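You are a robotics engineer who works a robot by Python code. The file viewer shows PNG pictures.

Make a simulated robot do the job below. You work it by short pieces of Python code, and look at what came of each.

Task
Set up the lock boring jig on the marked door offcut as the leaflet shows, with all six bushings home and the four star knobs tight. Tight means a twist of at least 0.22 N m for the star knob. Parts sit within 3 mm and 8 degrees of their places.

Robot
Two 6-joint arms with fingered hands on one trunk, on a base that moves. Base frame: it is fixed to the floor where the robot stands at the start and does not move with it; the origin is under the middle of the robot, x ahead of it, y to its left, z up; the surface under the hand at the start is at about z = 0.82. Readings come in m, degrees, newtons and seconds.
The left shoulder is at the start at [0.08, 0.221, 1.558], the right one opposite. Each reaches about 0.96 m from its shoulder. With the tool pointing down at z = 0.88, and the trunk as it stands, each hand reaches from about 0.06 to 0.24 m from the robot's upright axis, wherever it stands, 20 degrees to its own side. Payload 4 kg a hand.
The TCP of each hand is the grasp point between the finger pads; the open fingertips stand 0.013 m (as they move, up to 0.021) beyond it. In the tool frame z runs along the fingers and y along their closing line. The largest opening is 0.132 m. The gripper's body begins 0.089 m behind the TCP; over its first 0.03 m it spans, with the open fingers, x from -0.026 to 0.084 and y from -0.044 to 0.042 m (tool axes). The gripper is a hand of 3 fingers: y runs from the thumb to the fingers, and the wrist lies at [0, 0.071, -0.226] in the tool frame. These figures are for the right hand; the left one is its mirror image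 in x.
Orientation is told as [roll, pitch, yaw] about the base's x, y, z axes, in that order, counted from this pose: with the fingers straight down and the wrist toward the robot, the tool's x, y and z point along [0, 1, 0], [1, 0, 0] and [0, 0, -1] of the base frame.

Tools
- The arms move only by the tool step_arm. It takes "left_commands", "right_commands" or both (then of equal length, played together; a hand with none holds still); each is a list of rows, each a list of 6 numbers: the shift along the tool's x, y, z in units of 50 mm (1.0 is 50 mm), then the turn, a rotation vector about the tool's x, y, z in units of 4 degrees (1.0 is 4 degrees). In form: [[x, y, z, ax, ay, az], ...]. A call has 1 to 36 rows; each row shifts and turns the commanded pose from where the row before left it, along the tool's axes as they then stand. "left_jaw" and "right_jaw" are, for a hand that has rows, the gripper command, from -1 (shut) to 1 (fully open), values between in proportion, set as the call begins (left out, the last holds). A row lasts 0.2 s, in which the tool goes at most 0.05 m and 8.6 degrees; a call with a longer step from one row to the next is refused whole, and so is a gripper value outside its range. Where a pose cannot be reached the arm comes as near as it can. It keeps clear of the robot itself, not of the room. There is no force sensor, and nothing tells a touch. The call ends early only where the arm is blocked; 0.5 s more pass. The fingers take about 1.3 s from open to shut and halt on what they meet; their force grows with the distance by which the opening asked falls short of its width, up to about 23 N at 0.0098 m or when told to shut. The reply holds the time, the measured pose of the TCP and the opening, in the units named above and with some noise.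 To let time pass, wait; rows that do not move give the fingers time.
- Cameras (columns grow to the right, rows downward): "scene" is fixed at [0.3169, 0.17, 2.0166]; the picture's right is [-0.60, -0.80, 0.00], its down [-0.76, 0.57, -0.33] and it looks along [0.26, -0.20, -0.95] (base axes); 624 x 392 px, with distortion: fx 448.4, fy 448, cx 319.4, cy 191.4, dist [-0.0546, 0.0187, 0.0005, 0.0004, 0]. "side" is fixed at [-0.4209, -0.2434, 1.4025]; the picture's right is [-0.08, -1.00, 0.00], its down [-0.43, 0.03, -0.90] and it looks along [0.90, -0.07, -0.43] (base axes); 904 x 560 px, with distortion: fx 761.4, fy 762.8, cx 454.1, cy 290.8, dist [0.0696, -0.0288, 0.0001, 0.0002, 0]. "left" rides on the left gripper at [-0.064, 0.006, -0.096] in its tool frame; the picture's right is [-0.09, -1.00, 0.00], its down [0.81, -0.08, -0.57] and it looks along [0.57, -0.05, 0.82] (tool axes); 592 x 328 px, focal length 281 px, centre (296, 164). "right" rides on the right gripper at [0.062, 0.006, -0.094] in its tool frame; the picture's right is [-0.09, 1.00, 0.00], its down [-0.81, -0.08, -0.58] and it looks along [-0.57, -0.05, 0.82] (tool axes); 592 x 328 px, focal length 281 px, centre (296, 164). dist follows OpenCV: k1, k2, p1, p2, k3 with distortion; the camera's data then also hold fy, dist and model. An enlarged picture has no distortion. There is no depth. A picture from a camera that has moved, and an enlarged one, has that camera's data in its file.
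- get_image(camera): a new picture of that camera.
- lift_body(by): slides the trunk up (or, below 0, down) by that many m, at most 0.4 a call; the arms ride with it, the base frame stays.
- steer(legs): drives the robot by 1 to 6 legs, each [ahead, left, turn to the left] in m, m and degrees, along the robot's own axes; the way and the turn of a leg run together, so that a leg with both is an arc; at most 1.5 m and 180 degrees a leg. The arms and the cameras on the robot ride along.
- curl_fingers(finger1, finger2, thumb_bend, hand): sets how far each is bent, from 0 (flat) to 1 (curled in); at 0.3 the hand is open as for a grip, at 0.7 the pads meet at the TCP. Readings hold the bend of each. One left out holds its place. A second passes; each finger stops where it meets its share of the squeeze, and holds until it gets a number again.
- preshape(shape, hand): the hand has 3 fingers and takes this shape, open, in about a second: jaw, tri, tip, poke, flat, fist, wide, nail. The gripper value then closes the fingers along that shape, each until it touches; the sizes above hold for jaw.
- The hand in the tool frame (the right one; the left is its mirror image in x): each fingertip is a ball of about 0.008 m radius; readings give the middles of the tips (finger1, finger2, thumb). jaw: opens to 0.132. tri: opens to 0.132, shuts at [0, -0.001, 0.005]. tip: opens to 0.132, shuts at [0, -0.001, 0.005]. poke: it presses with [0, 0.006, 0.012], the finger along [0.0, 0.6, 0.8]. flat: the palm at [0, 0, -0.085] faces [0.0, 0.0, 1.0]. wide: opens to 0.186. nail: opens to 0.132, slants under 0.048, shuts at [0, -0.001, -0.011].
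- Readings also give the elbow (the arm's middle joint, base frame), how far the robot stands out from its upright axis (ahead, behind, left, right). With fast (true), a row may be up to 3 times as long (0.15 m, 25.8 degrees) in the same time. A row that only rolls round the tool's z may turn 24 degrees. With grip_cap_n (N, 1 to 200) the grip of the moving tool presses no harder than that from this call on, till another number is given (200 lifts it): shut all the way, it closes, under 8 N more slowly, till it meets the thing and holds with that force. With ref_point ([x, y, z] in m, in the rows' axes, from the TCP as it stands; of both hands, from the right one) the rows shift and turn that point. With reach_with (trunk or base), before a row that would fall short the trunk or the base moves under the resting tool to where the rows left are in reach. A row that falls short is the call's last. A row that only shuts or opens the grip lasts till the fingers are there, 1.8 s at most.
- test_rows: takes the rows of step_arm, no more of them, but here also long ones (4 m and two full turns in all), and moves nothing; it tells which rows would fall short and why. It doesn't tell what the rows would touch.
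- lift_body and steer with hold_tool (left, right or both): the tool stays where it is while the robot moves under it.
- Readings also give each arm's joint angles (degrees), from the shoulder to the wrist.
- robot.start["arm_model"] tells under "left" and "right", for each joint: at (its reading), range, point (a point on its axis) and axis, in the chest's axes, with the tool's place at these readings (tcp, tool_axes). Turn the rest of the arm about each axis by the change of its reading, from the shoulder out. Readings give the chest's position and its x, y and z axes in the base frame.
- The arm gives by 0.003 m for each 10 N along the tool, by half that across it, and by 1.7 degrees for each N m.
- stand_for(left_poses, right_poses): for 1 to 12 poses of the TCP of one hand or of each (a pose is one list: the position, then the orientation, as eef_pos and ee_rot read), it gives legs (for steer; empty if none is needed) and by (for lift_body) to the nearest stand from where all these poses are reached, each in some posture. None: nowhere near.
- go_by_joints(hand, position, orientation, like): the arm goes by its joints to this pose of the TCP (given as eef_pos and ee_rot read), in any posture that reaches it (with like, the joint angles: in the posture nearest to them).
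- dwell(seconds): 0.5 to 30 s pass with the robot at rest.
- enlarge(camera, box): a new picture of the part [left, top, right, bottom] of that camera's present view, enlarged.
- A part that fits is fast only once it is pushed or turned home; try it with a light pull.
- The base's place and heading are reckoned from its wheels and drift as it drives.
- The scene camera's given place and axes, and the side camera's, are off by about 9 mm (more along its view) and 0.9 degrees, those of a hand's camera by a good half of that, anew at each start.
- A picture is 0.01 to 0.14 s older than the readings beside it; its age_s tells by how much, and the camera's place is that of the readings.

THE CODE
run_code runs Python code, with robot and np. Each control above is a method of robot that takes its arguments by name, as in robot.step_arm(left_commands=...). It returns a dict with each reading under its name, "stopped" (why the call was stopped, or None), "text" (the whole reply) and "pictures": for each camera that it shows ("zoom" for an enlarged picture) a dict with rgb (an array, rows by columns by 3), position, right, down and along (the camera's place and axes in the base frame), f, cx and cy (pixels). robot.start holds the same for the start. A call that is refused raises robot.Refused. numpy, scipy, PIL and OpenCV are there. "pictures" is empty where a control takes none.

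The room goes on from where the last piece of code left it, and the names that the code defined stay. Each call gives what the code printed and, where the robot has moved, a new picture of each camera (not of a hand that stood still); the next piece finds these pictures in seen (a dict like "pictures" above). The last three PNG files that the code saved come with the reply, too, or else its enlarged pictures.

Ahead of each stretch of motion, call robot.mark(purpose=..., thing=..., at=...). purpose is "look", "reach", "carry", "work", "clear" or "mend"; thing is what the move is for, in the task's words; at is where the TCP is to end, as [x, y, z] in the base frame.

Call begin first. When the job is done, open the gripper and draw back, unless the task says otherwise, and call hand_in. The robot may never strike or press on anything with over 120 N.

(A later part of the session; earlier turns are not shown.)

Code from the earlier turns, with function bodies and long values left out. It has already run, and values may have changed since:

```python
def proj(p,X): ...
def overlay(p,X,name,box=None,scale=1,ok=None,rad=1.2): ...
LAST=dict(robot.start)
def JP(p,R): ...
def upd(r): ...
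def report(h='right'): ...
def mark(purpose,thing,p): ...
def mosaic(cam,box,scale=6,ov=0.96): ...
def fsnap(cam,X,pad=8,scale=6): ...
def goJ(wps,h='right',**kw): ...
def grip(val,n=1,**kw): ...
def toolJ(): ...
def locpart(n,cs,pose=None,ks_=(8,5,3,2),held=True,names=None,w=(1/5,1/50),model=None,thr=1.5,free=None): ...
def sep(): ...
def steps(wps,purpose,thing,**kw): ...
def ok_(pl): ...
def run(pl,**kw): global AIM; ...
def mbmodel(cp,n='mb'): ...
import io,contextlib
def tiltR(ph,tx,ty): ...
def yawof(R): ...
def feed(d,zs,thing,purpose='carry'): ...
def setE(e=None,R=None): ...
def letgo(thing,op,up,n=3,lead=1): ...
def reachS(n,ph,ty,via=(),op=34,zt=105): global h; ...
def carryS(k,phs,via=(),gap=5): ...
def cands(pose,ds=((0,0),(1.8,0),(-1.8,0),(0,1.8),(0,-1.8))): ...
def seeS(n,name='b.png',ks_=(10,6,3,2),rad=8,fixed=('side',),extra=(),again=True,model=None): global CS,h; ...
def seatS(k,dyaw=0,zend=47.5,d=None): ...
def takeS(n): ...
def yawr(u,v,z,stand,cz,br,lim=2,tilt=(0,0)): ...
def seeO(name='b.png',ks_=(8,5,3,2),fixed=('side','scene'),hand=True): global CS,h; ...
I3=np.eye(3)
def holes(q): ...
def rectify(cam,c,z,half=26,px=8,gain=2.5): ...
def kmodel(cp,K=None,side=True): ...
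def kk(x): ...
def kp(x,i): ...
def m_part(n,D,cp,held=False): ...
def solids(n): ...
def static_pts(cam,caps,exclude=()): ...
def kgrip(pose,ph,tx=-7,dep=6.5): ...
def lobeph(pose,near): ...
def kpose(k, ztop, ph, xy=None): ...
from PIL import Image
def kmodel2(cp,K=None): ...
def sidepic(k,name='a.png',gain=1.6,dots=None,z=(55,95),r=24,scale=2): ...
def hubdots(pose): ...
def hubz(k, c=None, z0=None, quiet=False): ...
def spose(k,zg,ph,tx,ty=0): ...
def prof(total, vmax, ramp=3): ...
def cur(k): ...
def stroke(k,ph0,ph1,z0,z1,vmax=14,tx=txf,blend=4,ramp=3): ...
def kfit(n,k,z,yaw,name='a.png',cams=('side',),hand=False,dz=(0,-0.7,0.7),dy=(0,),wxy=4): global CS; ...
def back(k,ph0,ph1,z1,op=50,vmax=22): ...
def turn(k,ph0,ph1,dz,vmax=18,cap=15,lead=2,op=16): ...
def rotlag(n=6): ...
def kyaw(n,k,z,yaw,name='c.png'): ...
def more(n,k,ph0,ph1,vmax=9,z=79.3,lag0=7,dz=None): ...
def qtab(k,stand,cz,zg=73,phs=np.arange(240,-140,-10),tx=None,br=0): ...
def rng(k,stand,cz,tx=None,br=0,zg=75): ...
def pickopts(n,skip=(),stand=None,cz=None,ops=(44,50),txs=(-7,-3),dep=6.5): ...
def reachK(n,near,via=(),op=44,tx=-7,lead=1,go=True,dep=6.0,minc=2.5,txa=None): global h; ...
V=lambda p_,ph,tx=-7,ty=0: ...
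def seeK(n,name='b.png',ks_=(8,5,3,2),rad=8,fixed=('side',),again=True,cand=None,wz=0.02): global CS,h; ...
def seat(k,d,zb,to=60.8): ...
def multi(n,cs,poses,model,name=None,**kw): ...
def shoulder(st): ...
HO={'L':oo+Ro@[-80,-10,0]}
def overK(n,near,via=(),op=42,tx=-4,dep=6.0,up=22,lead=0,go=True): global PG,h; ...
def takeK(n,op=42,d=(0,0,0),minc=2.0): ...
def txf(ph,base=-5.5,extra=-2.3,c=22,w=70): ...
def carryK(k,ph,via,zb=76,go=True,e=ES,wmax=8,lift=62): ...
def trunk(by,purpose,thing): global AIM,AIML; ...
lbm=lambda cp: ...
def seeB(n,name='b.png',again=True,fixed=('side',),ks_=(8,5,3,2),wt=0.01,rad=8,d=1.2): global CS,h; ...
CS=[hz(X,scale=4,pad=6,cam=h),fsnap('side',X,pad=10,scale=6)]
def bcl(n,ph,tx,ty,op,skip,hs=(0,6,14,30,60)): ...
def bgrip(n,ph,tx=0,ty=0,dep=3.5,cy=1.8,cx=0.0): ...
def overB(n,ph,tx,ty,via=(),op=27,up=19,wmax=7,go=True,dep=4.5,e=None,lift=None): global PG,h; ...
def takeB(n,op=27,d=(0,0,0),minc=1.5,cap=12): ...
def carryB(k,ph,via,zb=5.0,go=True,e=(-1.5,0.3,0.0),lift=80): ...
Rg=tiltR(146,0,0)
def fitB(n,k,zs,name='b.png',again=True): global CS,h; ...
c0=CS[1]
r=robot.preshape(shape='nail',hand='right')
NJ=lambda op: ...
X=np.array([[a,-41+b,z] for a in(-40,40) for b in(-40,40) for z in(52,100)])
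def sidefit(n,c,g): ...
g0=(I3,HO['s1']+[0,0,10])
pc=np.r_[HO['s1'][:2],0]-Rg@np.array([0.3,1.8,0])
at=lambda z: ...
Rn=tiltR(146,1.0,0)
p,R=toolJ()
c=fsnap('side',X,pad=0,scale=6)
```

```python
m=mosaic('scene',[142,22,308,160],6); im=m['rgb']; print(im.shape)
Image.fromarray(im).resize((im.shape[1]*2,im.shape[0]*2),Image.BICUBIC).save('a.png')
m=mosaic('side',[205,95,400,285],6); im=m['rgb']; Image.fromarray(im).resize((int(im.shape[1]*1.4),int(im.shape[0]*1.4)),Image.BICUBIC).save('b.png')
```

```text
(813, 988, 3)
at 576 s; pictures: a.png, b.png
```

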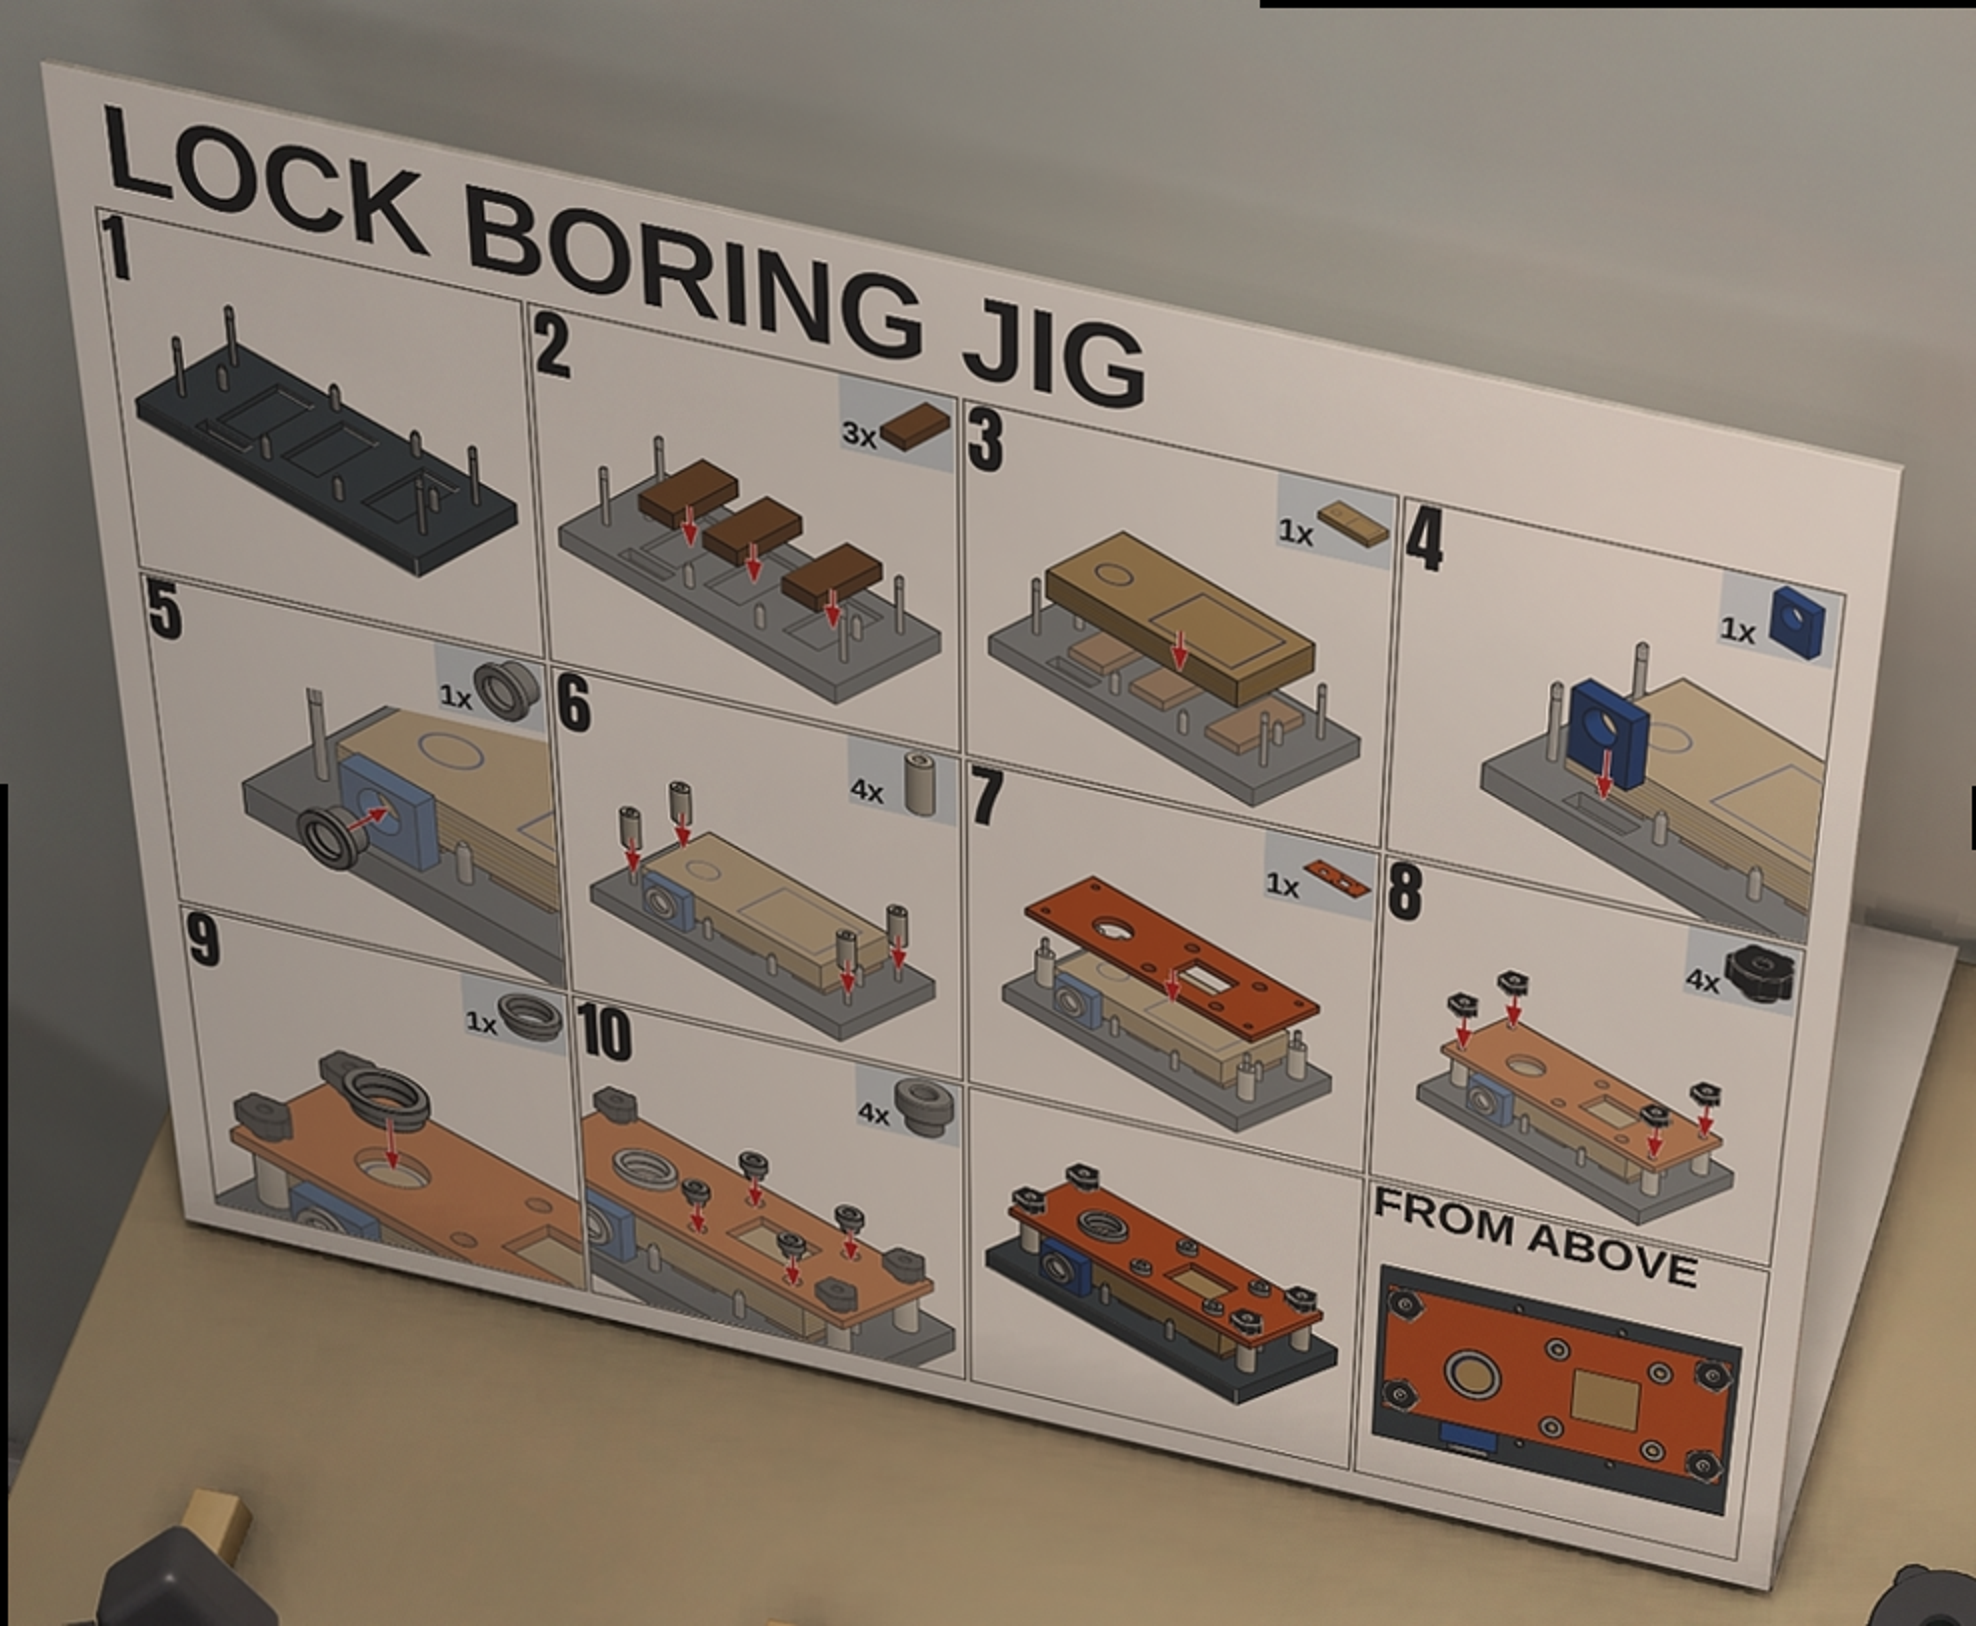

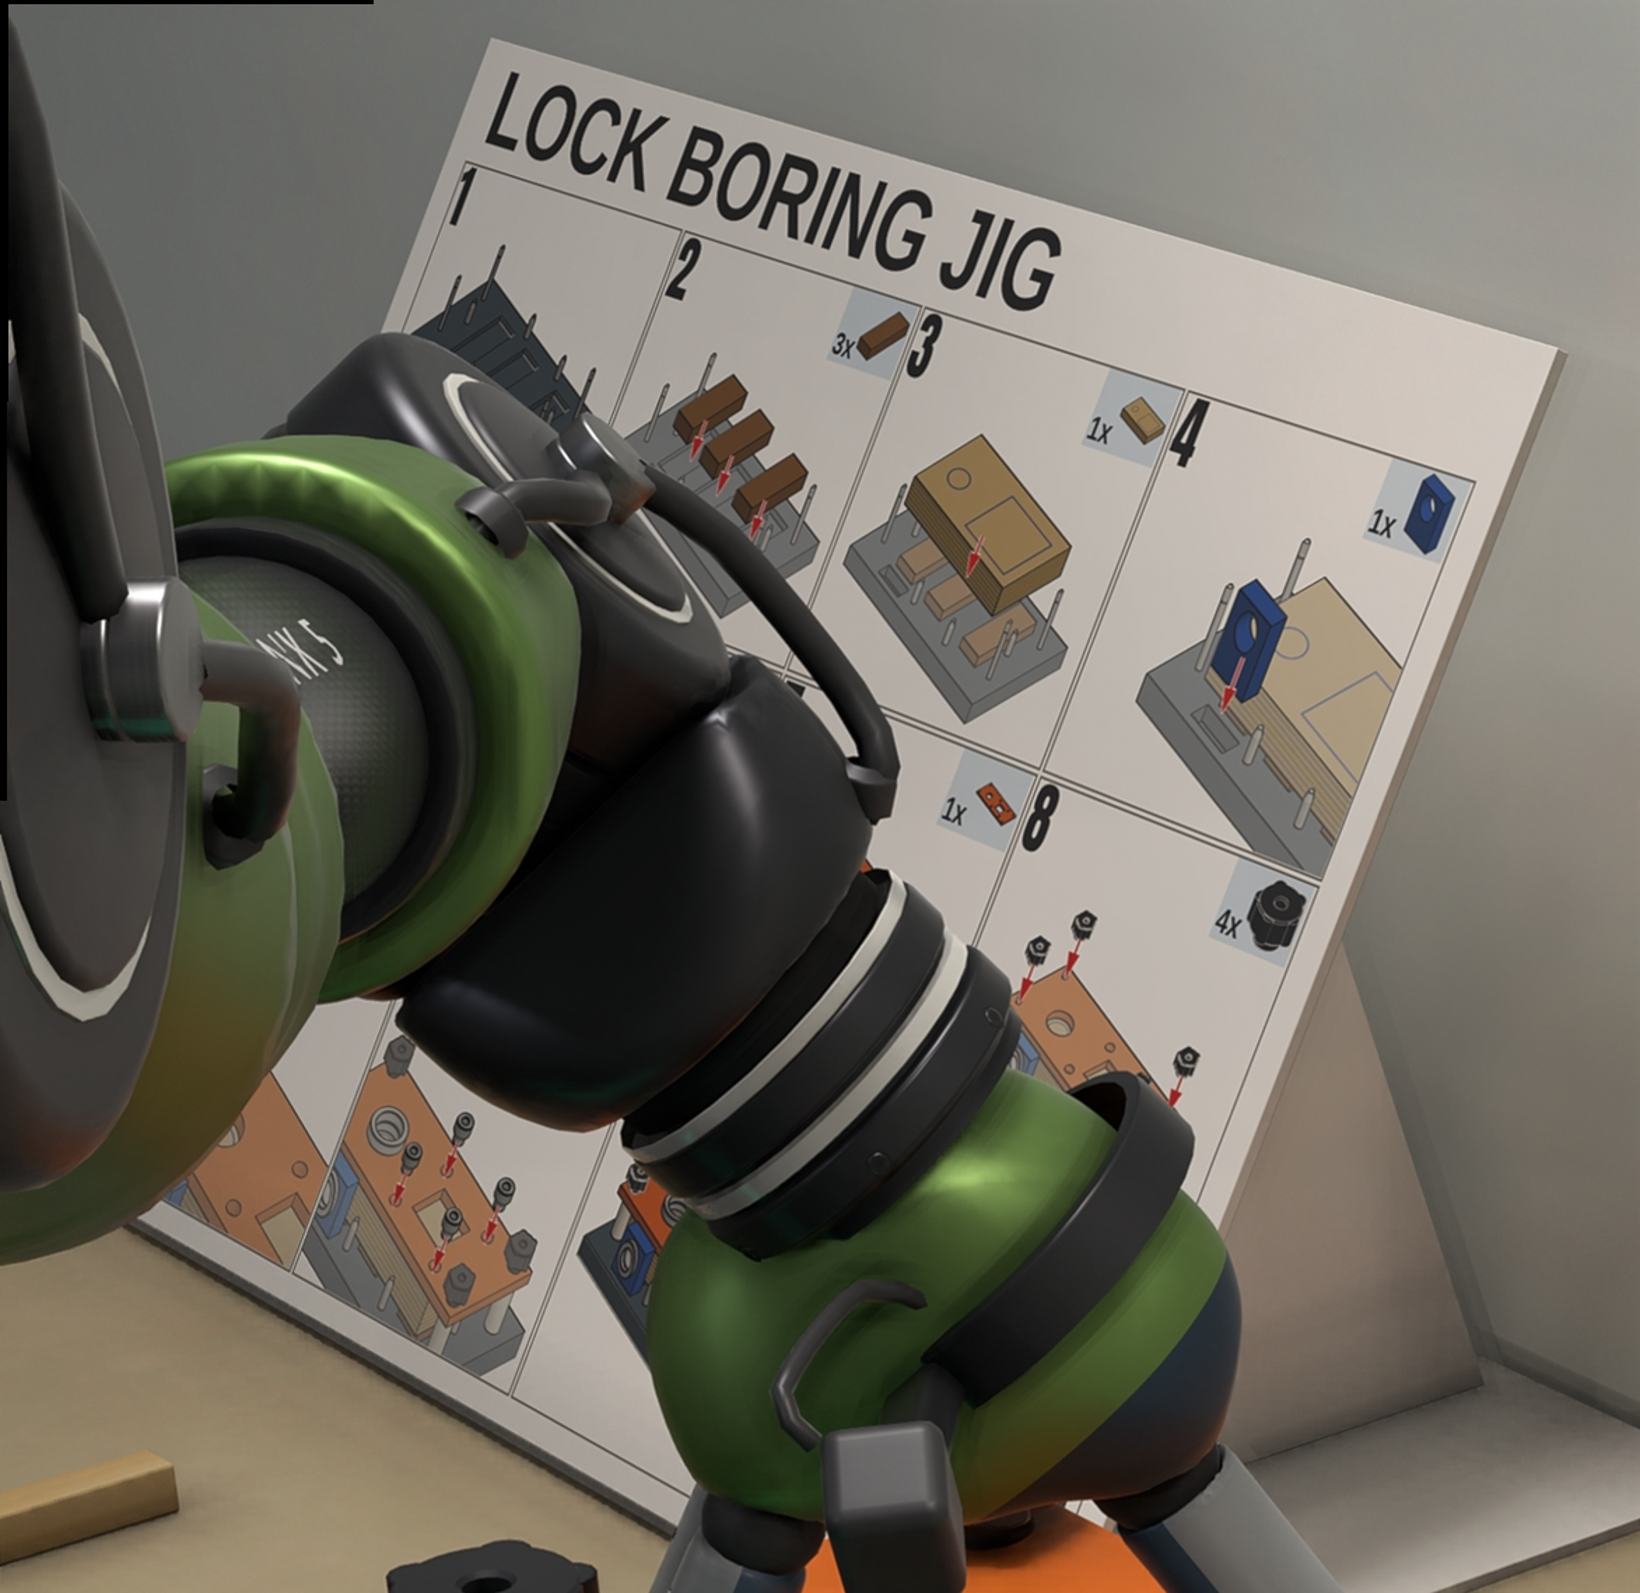

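```python
setE((-2.0,0.6,-0.5)); p,R=toolJ(); pc=np.r_[HO['s1'][:2],0]-Rg@np.array([0.3,0.3,0]); at=lambda z:pc+[0,0,z]
steps([(p+[-0.3,-0.6,-1.5],R),(p+[-0.5,-1,-2.8],R)],'work','small bushing')
p,R=toolJ(); steps([(p,R),(p+[0,0,4],R),(at(72),Rg),(at(84),Rg),(at(88),Rg)],'work','small bushing',right_jaw=NJ(26),grip_cap_n=200)
q=fitB('b1','s1',(10,11,12,13)); assert q[1][2]-HO['s1'][2]<11
setE((-2.3,0.3,-0.6)); r=robot.curl_fingers(finger1=0.69,finger2=0.69,thumb_bend=0.69,hand='right'); upd(r); report(); print(LAST['right_shape'],LAST['right_bend'])
```

```text
t=576.9 right jig [  3.9 -39.   56.7] err(jig mm) [3.2 1.3 0.1] rot err [-0.35  0.15 -0.55] w 0.0102 tips [[11.7, 11.7, -10.5], [-11.7, 10.9, -11.1], [-0.1, -13.0, -13.0]] q [-29.9  12.6  66.7 -41.8 -77.4 -87.7] chest 1.5843 stopped None
t=579.2 right jig [  1.8 -41.2  88.9] err(jig mm) [ 2.1 -0.3  0.9] rot err [-0.11 -0.17 -0.36] w 0.0251 tips [[11.5, 21.6, -10.9], [-12.4, 20.9, -10.6], [-0.3, -22.0, -12.9]] q [-29.7  11.5  73.8 -40.2 -81.8 -92.5] chest 1.583 stopped None
loccam n 294 inl 186 med 0.45 sd [0.1  0.07 0.09 0.52 0.35 0.4 ]
tool (vision) [ -0.28 -41.45  88.  ] y-heading 146.14 z [ 0.0058 -0.0036 -1.    ] E [-2.02  0.02 -0.5 ] [-0.09 -0.41  0.5 ]
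[0.73, 0.72, 0.59, 0.3]
b1 at [ -0.32 -40.87  67.05] tilt/yaw(deg about u,v,z) [ 0.52 -0.73  0.  ] ['53/80 med 0.45', '66/86 med 0.47'] sd [0.02 0.02 0.04 3.03 2.56 0.2 ]
top over plate 9.80 off [-0.14  0.41]
t=580.6 right jig [  1.7 -41.1  89.1] err(jig mm) [2.2 0.1 1.2] rot err [-0.11 -0.17 -0.36] w 0.0038 tips [[11.9, 2.8, -2.5], [-11.8, 1.4, -2.2], [-0.1, -12.2, 4.7]] q [-29.7  11.5  73.8 -40.2 -81.9 -92.5] chest 1.583 stopped None
fingers [0.74, 0.74, 0.7]
at 581 s; pictures: scene, right, side, b.png
```

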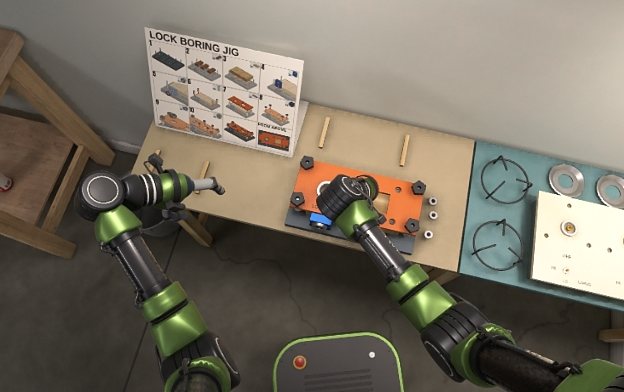

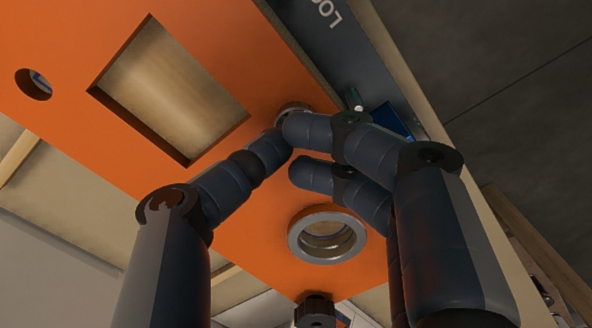

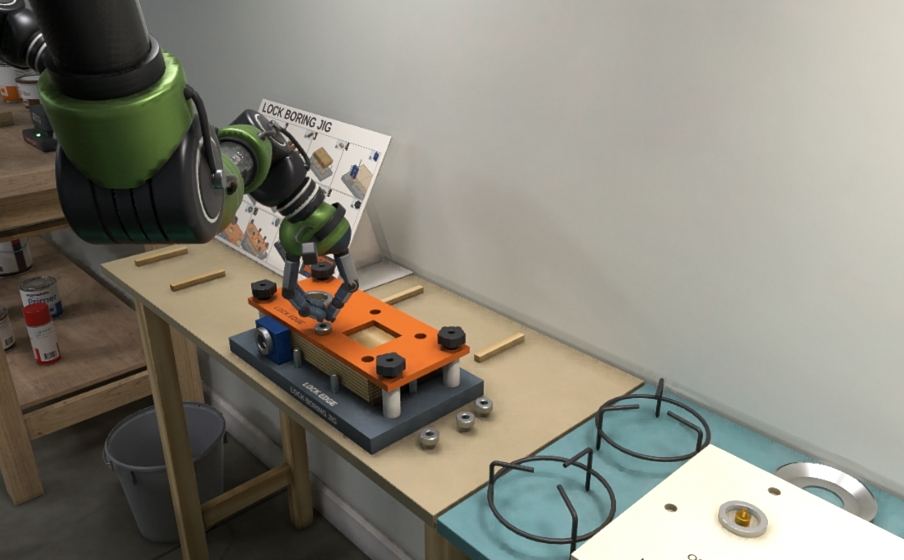

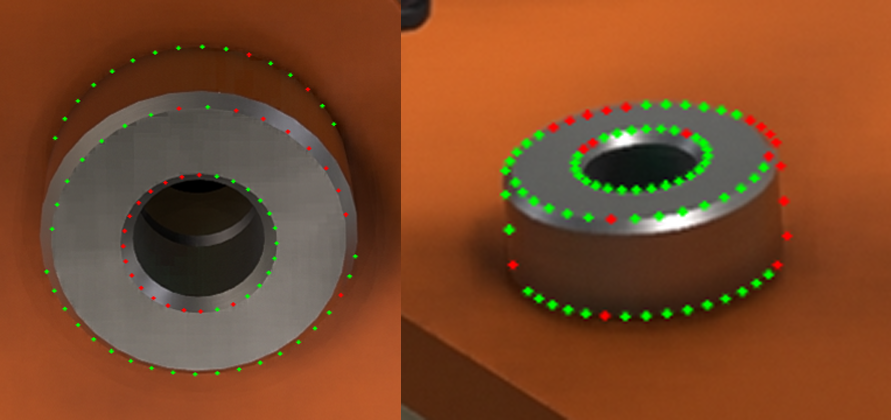

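```python
pc=np.r_[HO['s1'][:2],0]-Rg@np.array([0.3,-5.5,0]); at=lambda z:pc+[0,0,z]
steps([(at(z),Rg) for z in(86,83,80,77,74,71.5,70,70,70)],'work','small bushing')
q=fitB('b1','s1',(10,10.5)); p,R=toolJ(); print(((p+np.array(LAST['right_fingertips'])*1000@R.T)-np.r_[HO['s1'][:2],0]).round(1))
```

```text
t=583.1 right jig [ -0.9 -46.6  82.1] err(jig mm) [ 2.6 -0.9 12.1] rot err [ 0.55 -0.62 -0.47] w 0.0094 tips [[12.4, 9.8, 4.5], [-12.0, 10.1, 5.2], [-0.2, -11.8, 4.2]] q [-30.6  12.1  71.3 -41.1 -81.2 -90.5] chest 1.5842 stopped None
loccam n 273 inl 186 med 0.44 sd [0.09 0.07 0.08 0.48 0.36 0.38]
tool (vision) [ -2.87 -46.66  81.45] y-heading 146.11 z [ 0.0104  0.0125 -0.9999] E [-1.66 -0.68 10.85] [ 0.83 -0.68  0.47]
[0.7, 0.54]
b1 at [ -0.13 -40.76  67.01] tilt/yaw(deg about u,v,z) [ 0.67 -1.    0.  ] ['35/43 med 0.27', '35/59 med 0.51'] sd [0.03 0.03 0.06 5.68 2.88 0.2 ]
top over plate 9.77 off [0.06 0.52]
[[  2.2 -20.4  76.8]
 [-18.2  -7.   76.1]
 [  3.8   4.6  77.4]]
at 583 s; pictures: scene, right, side, b.png
```

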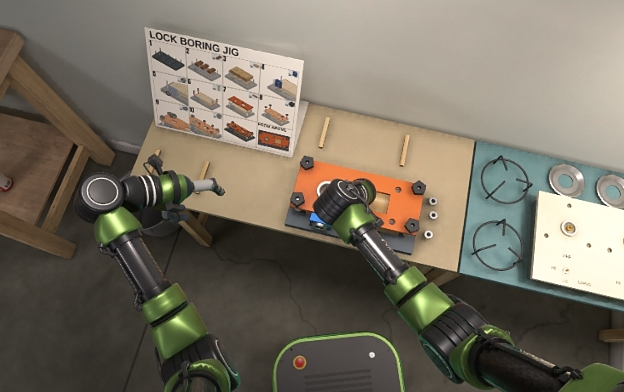

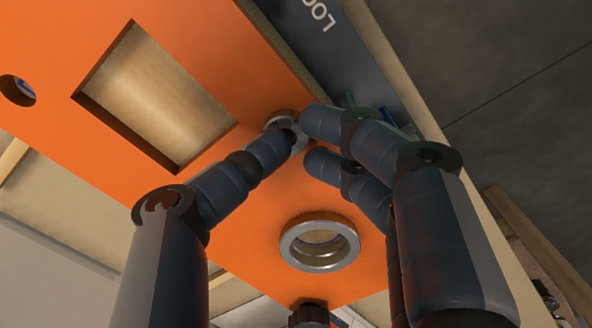

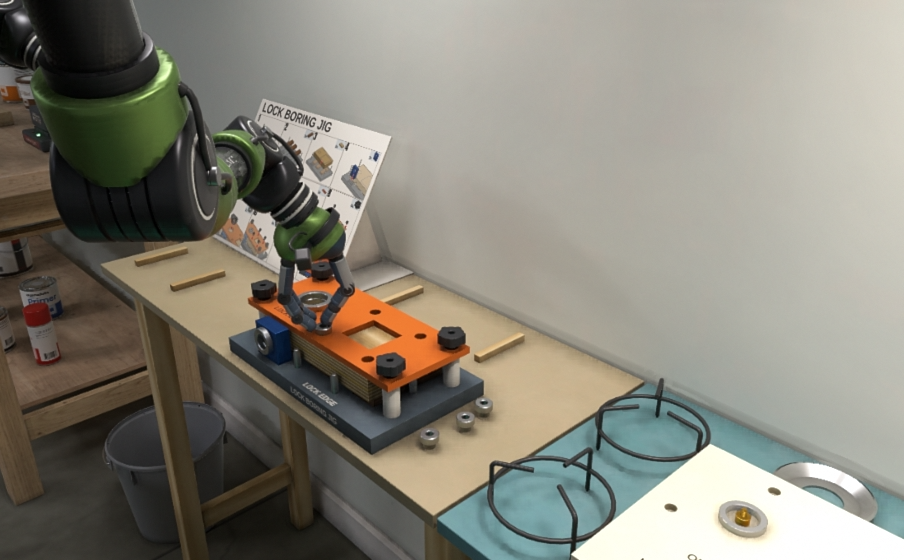

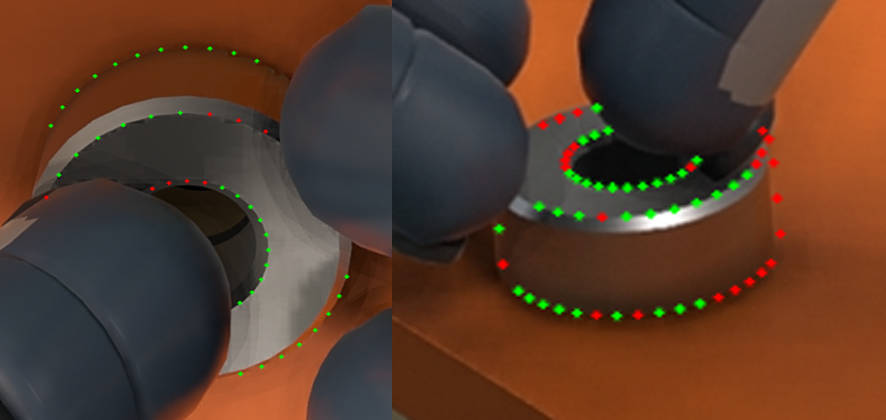

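```python
setE((-2.2,0.3,-0.6)); a0=at(0); pc=np.r_[HO['s1'][:2],0]-Rg@np.array([0.3,1.8,0]); at=lambda z:pc+[0,0,z]
steps([(a0+[0,0,76],Rg),(a0+[0,0,82],Rg),(a0+[0,0,85],Rg)],'work','small bushing')
steps([(at(86)*0.5+(a0+[0,0,86])*0.5,Rg),(at(86),Rg),(at(85),Rg)],'work','small bushing',right_jaw=NJ(26),grip_cap_n=5); print(LAST['right_shape'])
q=fitB('b1','s1',(10,10.5)); print(sidefit('b1',CS[1],g0).round(2))
```

```text
t=584.2 right jig [ -0.9 -45.8  85.1] err(jig mm) [ 2.6 -0.1  0.1] rot err [-0.09 -0.3  -0.47] w 0.0084 tips [[12.4, 9.8, 4.5], [-12.0, 10.1, 5.2], [-0.1, -10.1, 3.3]] q [-30.4  11.4  73.3 -40.3 -81.9 -91.6] chest 1.5843 stopped None
t=585.5 right jig [  3.1 -39.5  85.6] err(jig mm) [2.6 0.1 0.6] rot err [-0.14 -0.39 -0.47] w 0.028 tips [[11.8, 22.4, -11.2], [-12.1, 21.9, -10.8], [0.5, -21.7, -11.4]] q [-29.5  11.7  73.  -40.2 -81.3 -92.3] chest 1.5844 stopped None
nail
loccam n 272 inl 168 med 0.48 sd [0.1  0.07 0.09 0.51 0.36 0.41]
tool (vision) [  0.12 -39.74  85.29] y-heading 146.1 z [ 0.0057 -0.0041 -1.    ] E [-2.65  0.19 -0.31] [-0.11 -0.41  0.46]
[0.72, 0.38]
b1 at [ -0.57 -40.62  66.98] tilt/yaw(deg about u,v,z) [ 0.56 -0.55  0.  ] ['48/80 med 0.52', '72/86 med 0.42'] sd [0.03 0.02 0.04 3.07 2.72 0.2 ]
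top over plate 9.74 off [-0.38  0.67]
[ 0.19 -0.07]
at 585 s; pictures: scene, right, side, b.png
```

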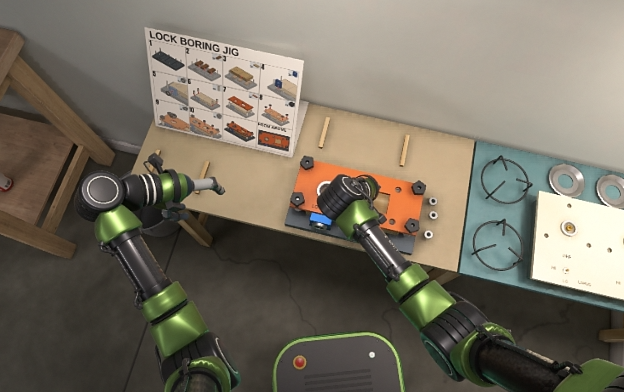

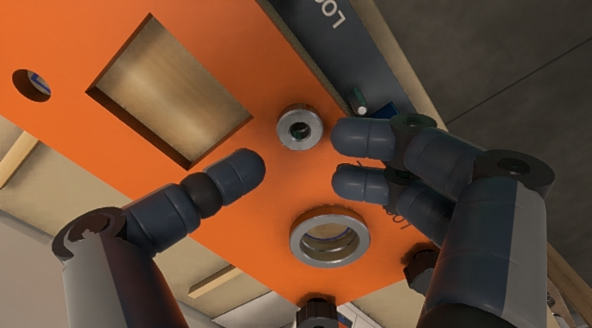

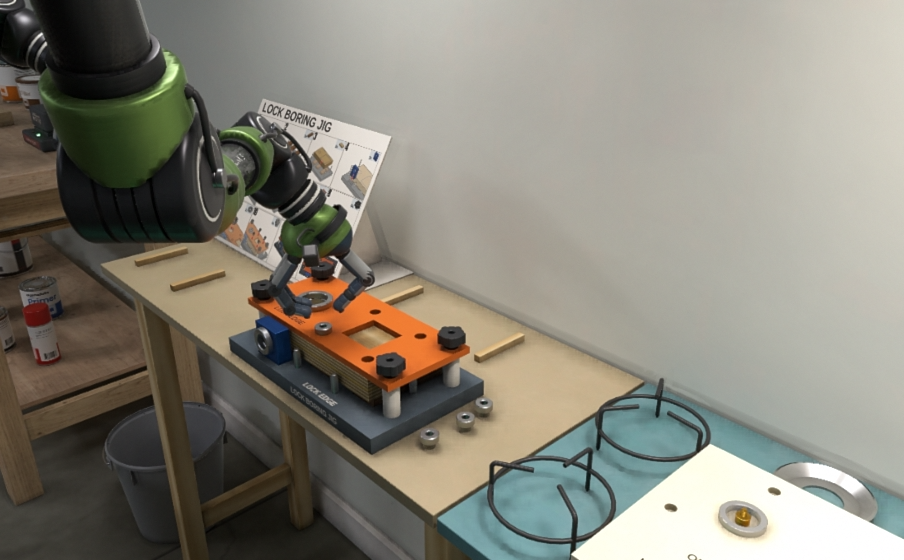

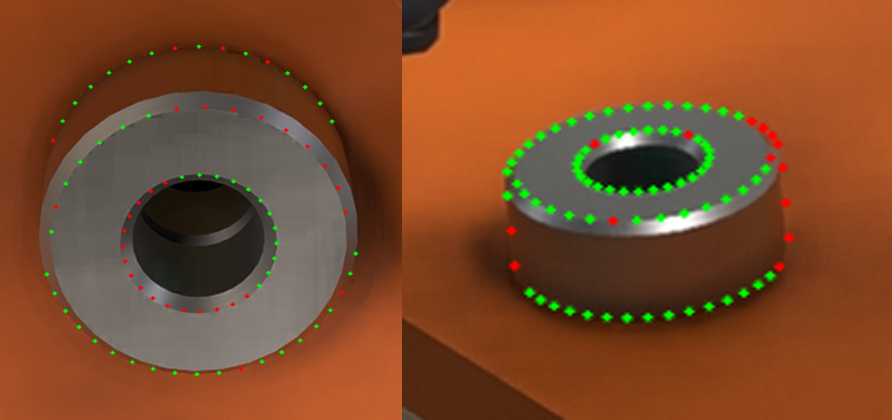

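```python
d=np.array([-0.8,-0.6,0])
steps([(at(81),Rg),(at(73)+d*0.4,Rn),(at(65)+d*0.8,Rn),(at(59)+d,Rn),(at(56.2)+d,Rn),(at(55.4)+d,Rn)],'work','small bushing')
grip(-1,1,grip_cap_n=5); print(sep()); p,R=toolJ()
steps([(p+[0,0,1.3],R),(p+[0,0,2.5],R),(p+[0,0,2.5],R)],'work','small bushing'); print(sep())
q=fitB('b1','s1',(10,11,12,13,14))
```

```text
t=587.1 right jig [  2.8 -39.2  55.9] err(jig mm) [3.  1.  0.5] rot err [ 0.33  0.14 -0.36] w 0.0262 tips [[12.1, 21.6, -11.7], [-12.0, 21.0, -11.3], [0.6, -23.4, -10.9]] q [-30.1  12.7  66.4 -42.  -77.  -87.6] chest 1.5845 stopped None
t=588.2 right jig [  2.  -40.2  56.7] err(jig mm) [2.2 0.1 1.3] rot err [ 0.33  0.14 -0.36] w 0.0116 tips [[12.3, 13.8, -10.3], [-12.0, 13.5, -11.4], [0.2, -14.3, -12.6]] q [-30.1  12.6  66.5 -42.  -77.  -87.6] chest 1.5844 stopped None
27.95
t=589.1 right jig [  1.9 -40.9  58.1] err(jig mm) [ 2.2 -0.7  0.2] rot err [ 0.06  0.08 -0.36] w 0.0104 tips [[12.8, 14.6, -10.6], [-12.6, 13.7, -9.8], [0.2, -14.3, -12.6]] q [-30.   12.5  66.9 -41.9 -77.2 -87.9] chest 1.5848 stopped None
28.450000000000003
loccam n 164 inl 96 med 0.36 sd [0.12 0.05 0.07 0.42 0.57 0.5 ]
tool (vision) [ -0.05 -40.51  58.01] y-heading 146.06 z [ 0.0075  0.0148 -0.9999] E [-2.47 -0.1  -0.21] [-0.09 -0.28  0.52]
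[0.75, 0.74, 0.43, 0.29, 0.17]
b1 at [ -0.51 -40.05  67.11] tilt/yaw(deg about u,v,z) [-1.68  1.46 -0.  ] ['33/53 med 0.37', '45/53 med 0.33'] sd [0.03 0.02 0.05 3.46 2.93 0.2 ]
top over plate 9.86 off [-0.33  1.24]
at 589 s; pictures: scene, right, side, b.png
```

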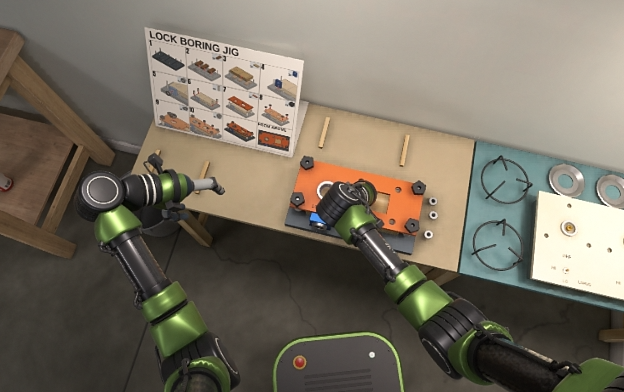

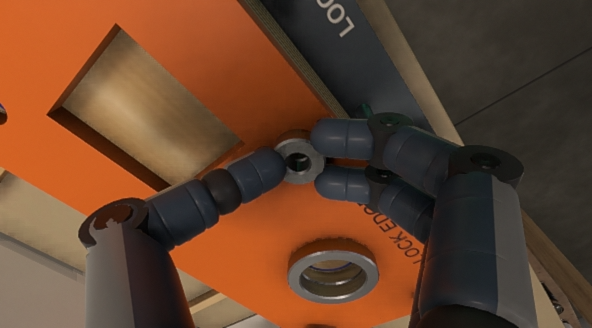

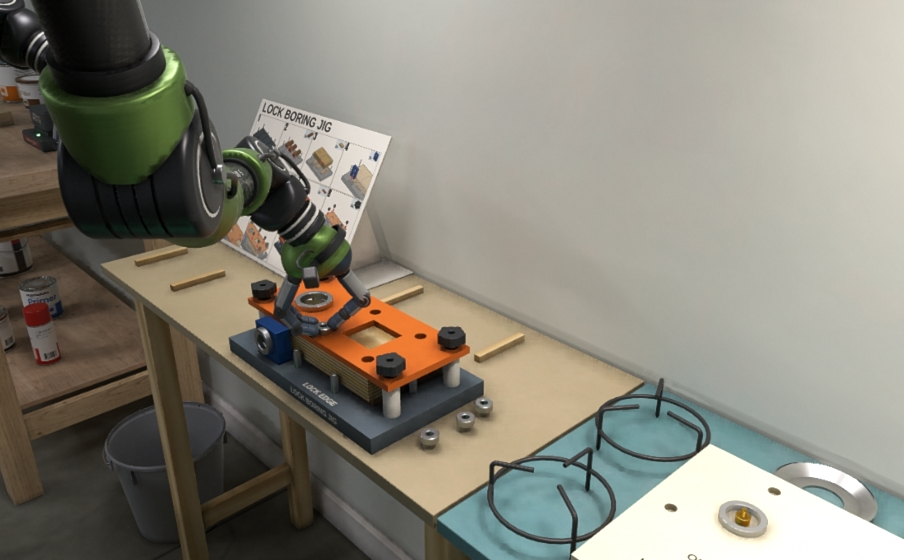

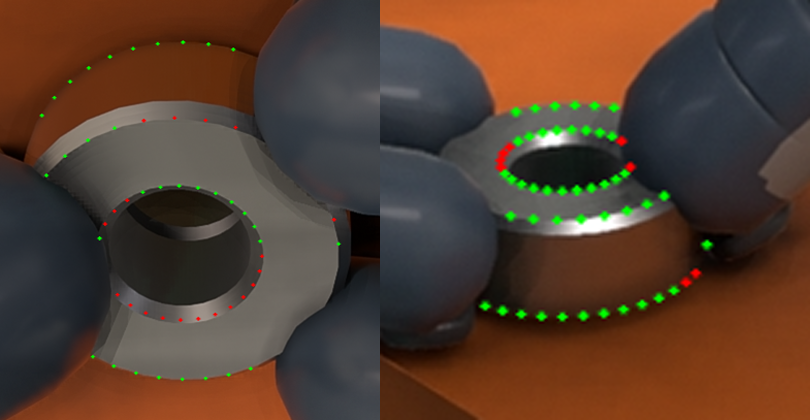

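```python
p,R=toolJ(); steps([(p+[0,0,1.0],R),(p+[0,0,2.0],R),(p+[0,0,3.0],R),(p+[0,0,3.0],R)],'work','small bushing'); print(sep())
q=fitB('b1','s1',(10,11,12,13,14)); p,R=toolJ(); print(((p+np.array(LAST['right_fingertips'])*1000@R.T)-np.r_[HO['s1'][:2],0]).round(1))
X2=np.array([[a,-41+b,z] for a in(-22,22) for b in(-22,22) for z in(54,80)]); c=fsnap('side',X2,pad=0,scale=6); c['rgb']=np.clip(c['rgb']*1.6,0,255).astype(np.uint8); overlay(c,X2,'a.png','auto',2.5,rad=1)
```

```text
t=590.0 right jig [  2.3 -41.1  60.9] err(jig mm) [ 2.4 -0.6 -0.1] rot err [ 0.18 -0.02 -0.43] w 0.0099 tips [[12.1, 12.6, -10.1], [-12.6, 13.7, -9.8], [0.2, -14.3, -12.6]] q [-30.1  12.4  67.6 -41.9 -77.7 -88.2] chest 1.5848 stopped None
27.450000000000003
loccam n 178 inl 102 med 0.33 sd [0.11 0.05 0.07 0.43 0.52 0.5 ]
tool (vision) [ -0.05 -40.57  60.58] y-heading 146.06 z [ 0.0078  0.0156 -0.9998] E [-2.47 -0.16 -0.63] [-0.05 -0.3   0.52]
[0.64, 0.37, 0.27, 0.25, 0.23]
b1 at [  0.1  -39.14  67.93] tilt/yaw(deg about u,v,z) [-6.07  4.87 -0.02] ['27/50 med 0.66', '45/53 med 0.31'] sd [0.03 0.03 0.05 5.02 4.07 0.2 ]
top over plate 10.69 off [0.28 2.15]
[[  3.1 -16.7  70.4]
 [-18.   -3.8  70.2]
 [  8.2  12.3  73.4]]
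at 590 s; pictures: scene, side, b.png, a.png
```

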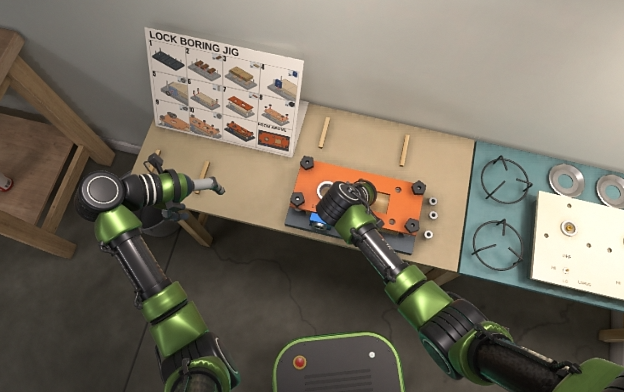

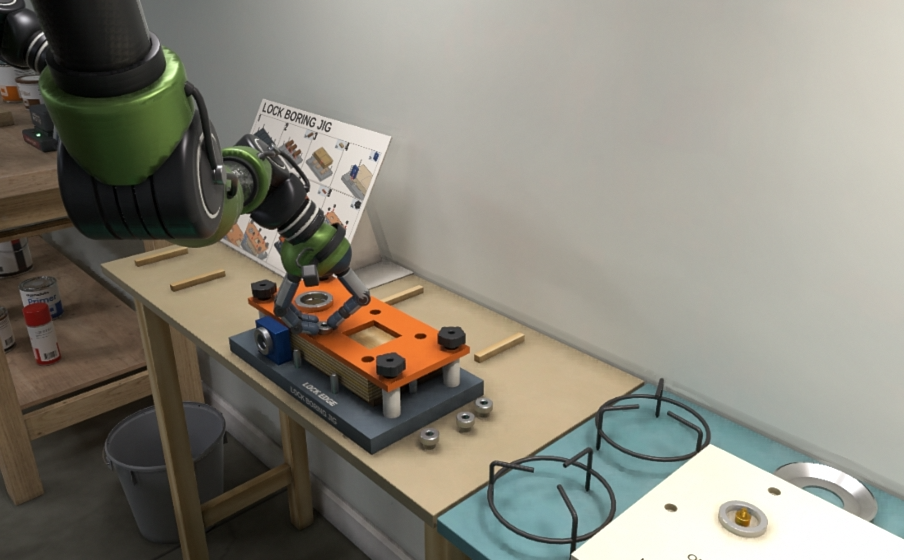

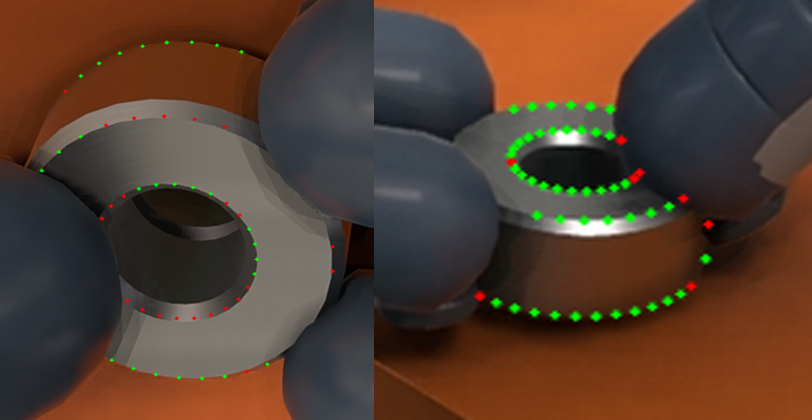

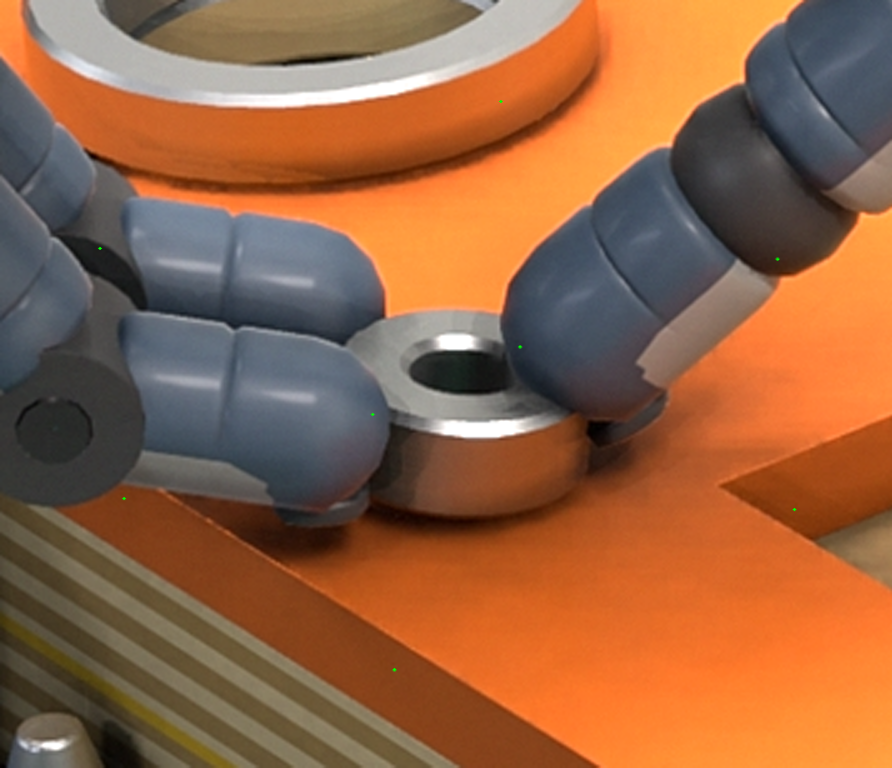

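```python
p,R=toolJ(); pl=[JP(p,R)]*2+goJ([(p+[0,0,14],R),(p+[8,2,42],R)],ease=1.5); ok_(pl); mark('clear','small bushing',pl[-1][0]); run(pl,right_jaw=NJ(34))
q=fitB('b1','s1',(10,11,12))
```

```text
t=592.5 right jig [ 10.2 -38.  103.1] err(jig mm) [2.2 0.6 0.5] rot err [ 0.22 -0.06 -0.42] w 0.0345 tips [[12.4, 25.1, -10.3], [-11.7, 24.9, -9.3], [0.2, -25.8, -12.1]] q [-29.2  10.   78.  -40.9 -83.2 -94.3] chest 1.5838 stopped None
loccam n 318 inl 240 med 0.4 sd [0.09 0.09 0.08 0.53 0.3  0.28]
tool (vision) [  7.79 -38.26 102.65] y-heading 146.21 z [ 0.0079  0.0166 -0.9998] E [-2.63  0.15 -0.56] [ 0.01 -0.3   0.67]
[0.68, 0.67, 0.54]
b1 at [ -0.08 -40.82  67.16] tilt/yaw(deg about u,v,z) [ 0.31 -0.71  0.  ] ['56/80 med 0.43', '55/86 med 0.54'] sd [0.03 0.02 0.05 3.76 3.   0.2 ]
top over plate 9.91 off [0.11 0.46]
at 592 s; pictures: scene, right, side, b.png
```

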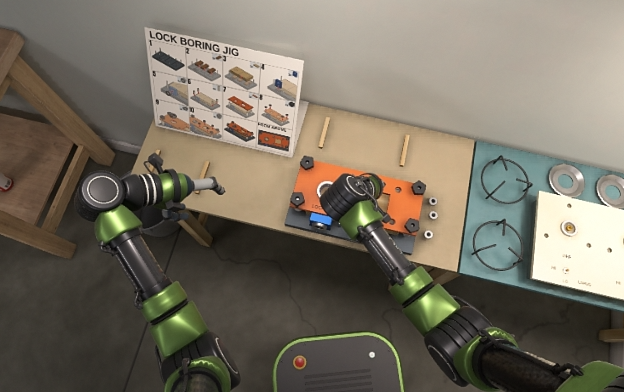

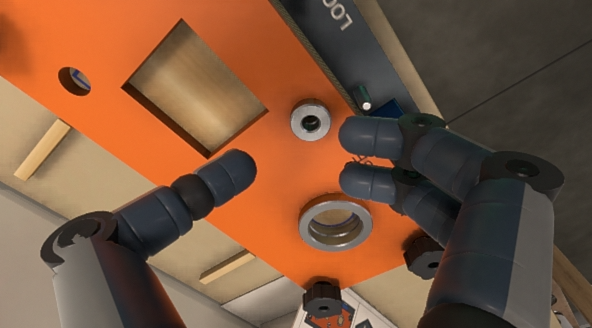

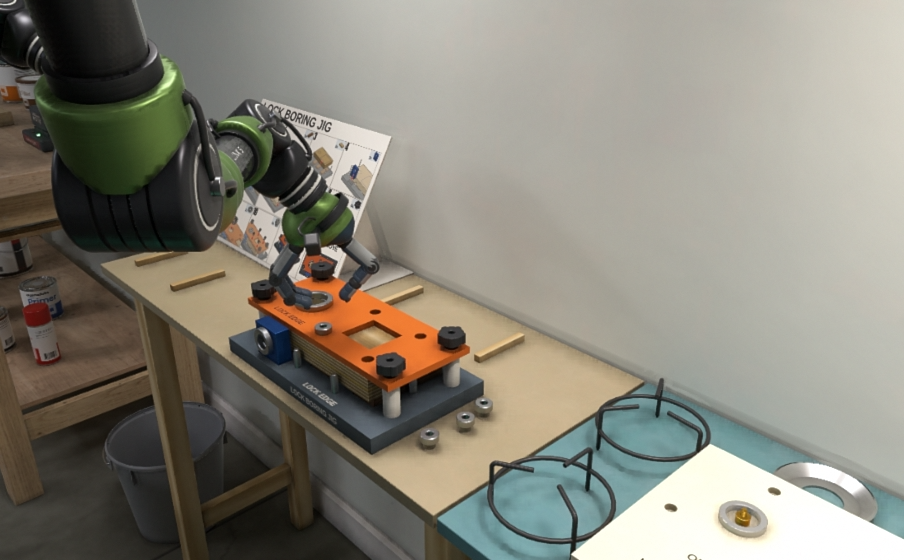

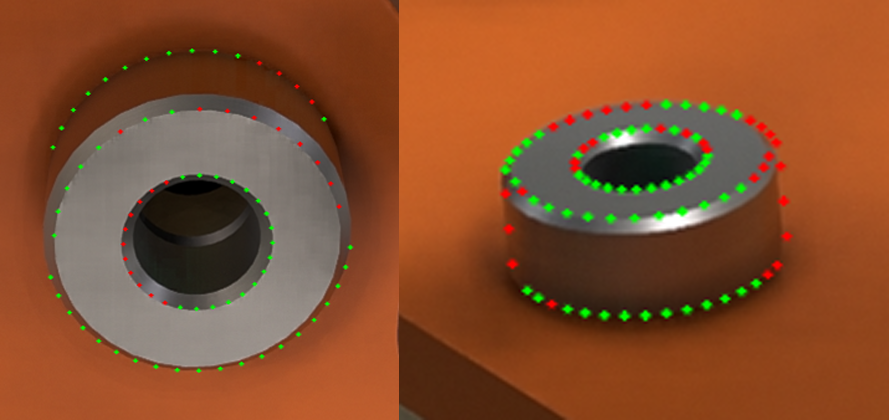

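```python
mark('reach','small bushing',JP(*bgrip('b2',170))[0]); r=robot.preshape(shape='jaw',hand='right'); upd(r); report()
WJ=lambda op:2*op/132-1
overB('b2',170,0,0,[V((110,-38,116),160,0,0),V((185,-34,112),169,0,0)],dep=3.0,e=(-1.9,1.0,0.3))
```

```text
t=593.4 right jig [ 10.  -37.8 103.3] err(jig mm) [2.2 0.4 0.6] rot err [ 0.16 -0.05 -0.57] w 0.1301 tips [[11.5, 72.8, 4.4], [-11.5, 72.9, 5.1], [0.0, -73.0, 5.0]] q [-29.2  10.1  77.9 -40.9 -83.2 -94.3] chest 1.5838 stopped None
right 10 rows; q min [ -28.   -9.   79.  -41.  -82. -141.] max [ -0.   9.  99. -24. -43. -97.] step 10.0 unreach 0
clear [('k2', (8.2, 3.7, [-12, 22, 5])), ('b2', (10.8, 7.0, [12, 22, 5])), ('o', (14.1, 8.0, [-12, 42, -40])), ('base', (14.9, 7.0, [-12, 22, 5]))]
t=596.1 right jig [213.2 -32.1  16.2] err(jig mm) [ 3.  -0.6 -0.6] rot err [-0.1   0.02 -0.56] w 0.0265 tips [[12.3, 22.6, 4.3], [-11.7, 21.8, 5.5], [0.5, -21.6, 4.3]] q [   0.2   -7.3   83.   -27.3  -42.8 -136.1] chest 1.5838 stopped None
loccam n 292 inl 238 med 0.29 sd [0.28 0.11 0.17 0.62 2.2  0.47]
tool (vision) [210.6  -33.11  16.19] y-heading 169.86 z [-0.0021  0.001  -1.    ] E [-1.49 -0.61 -0.28] [0.18 0.04 0.22]
at 596 s; pictures: scene, right, side, a.png
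```

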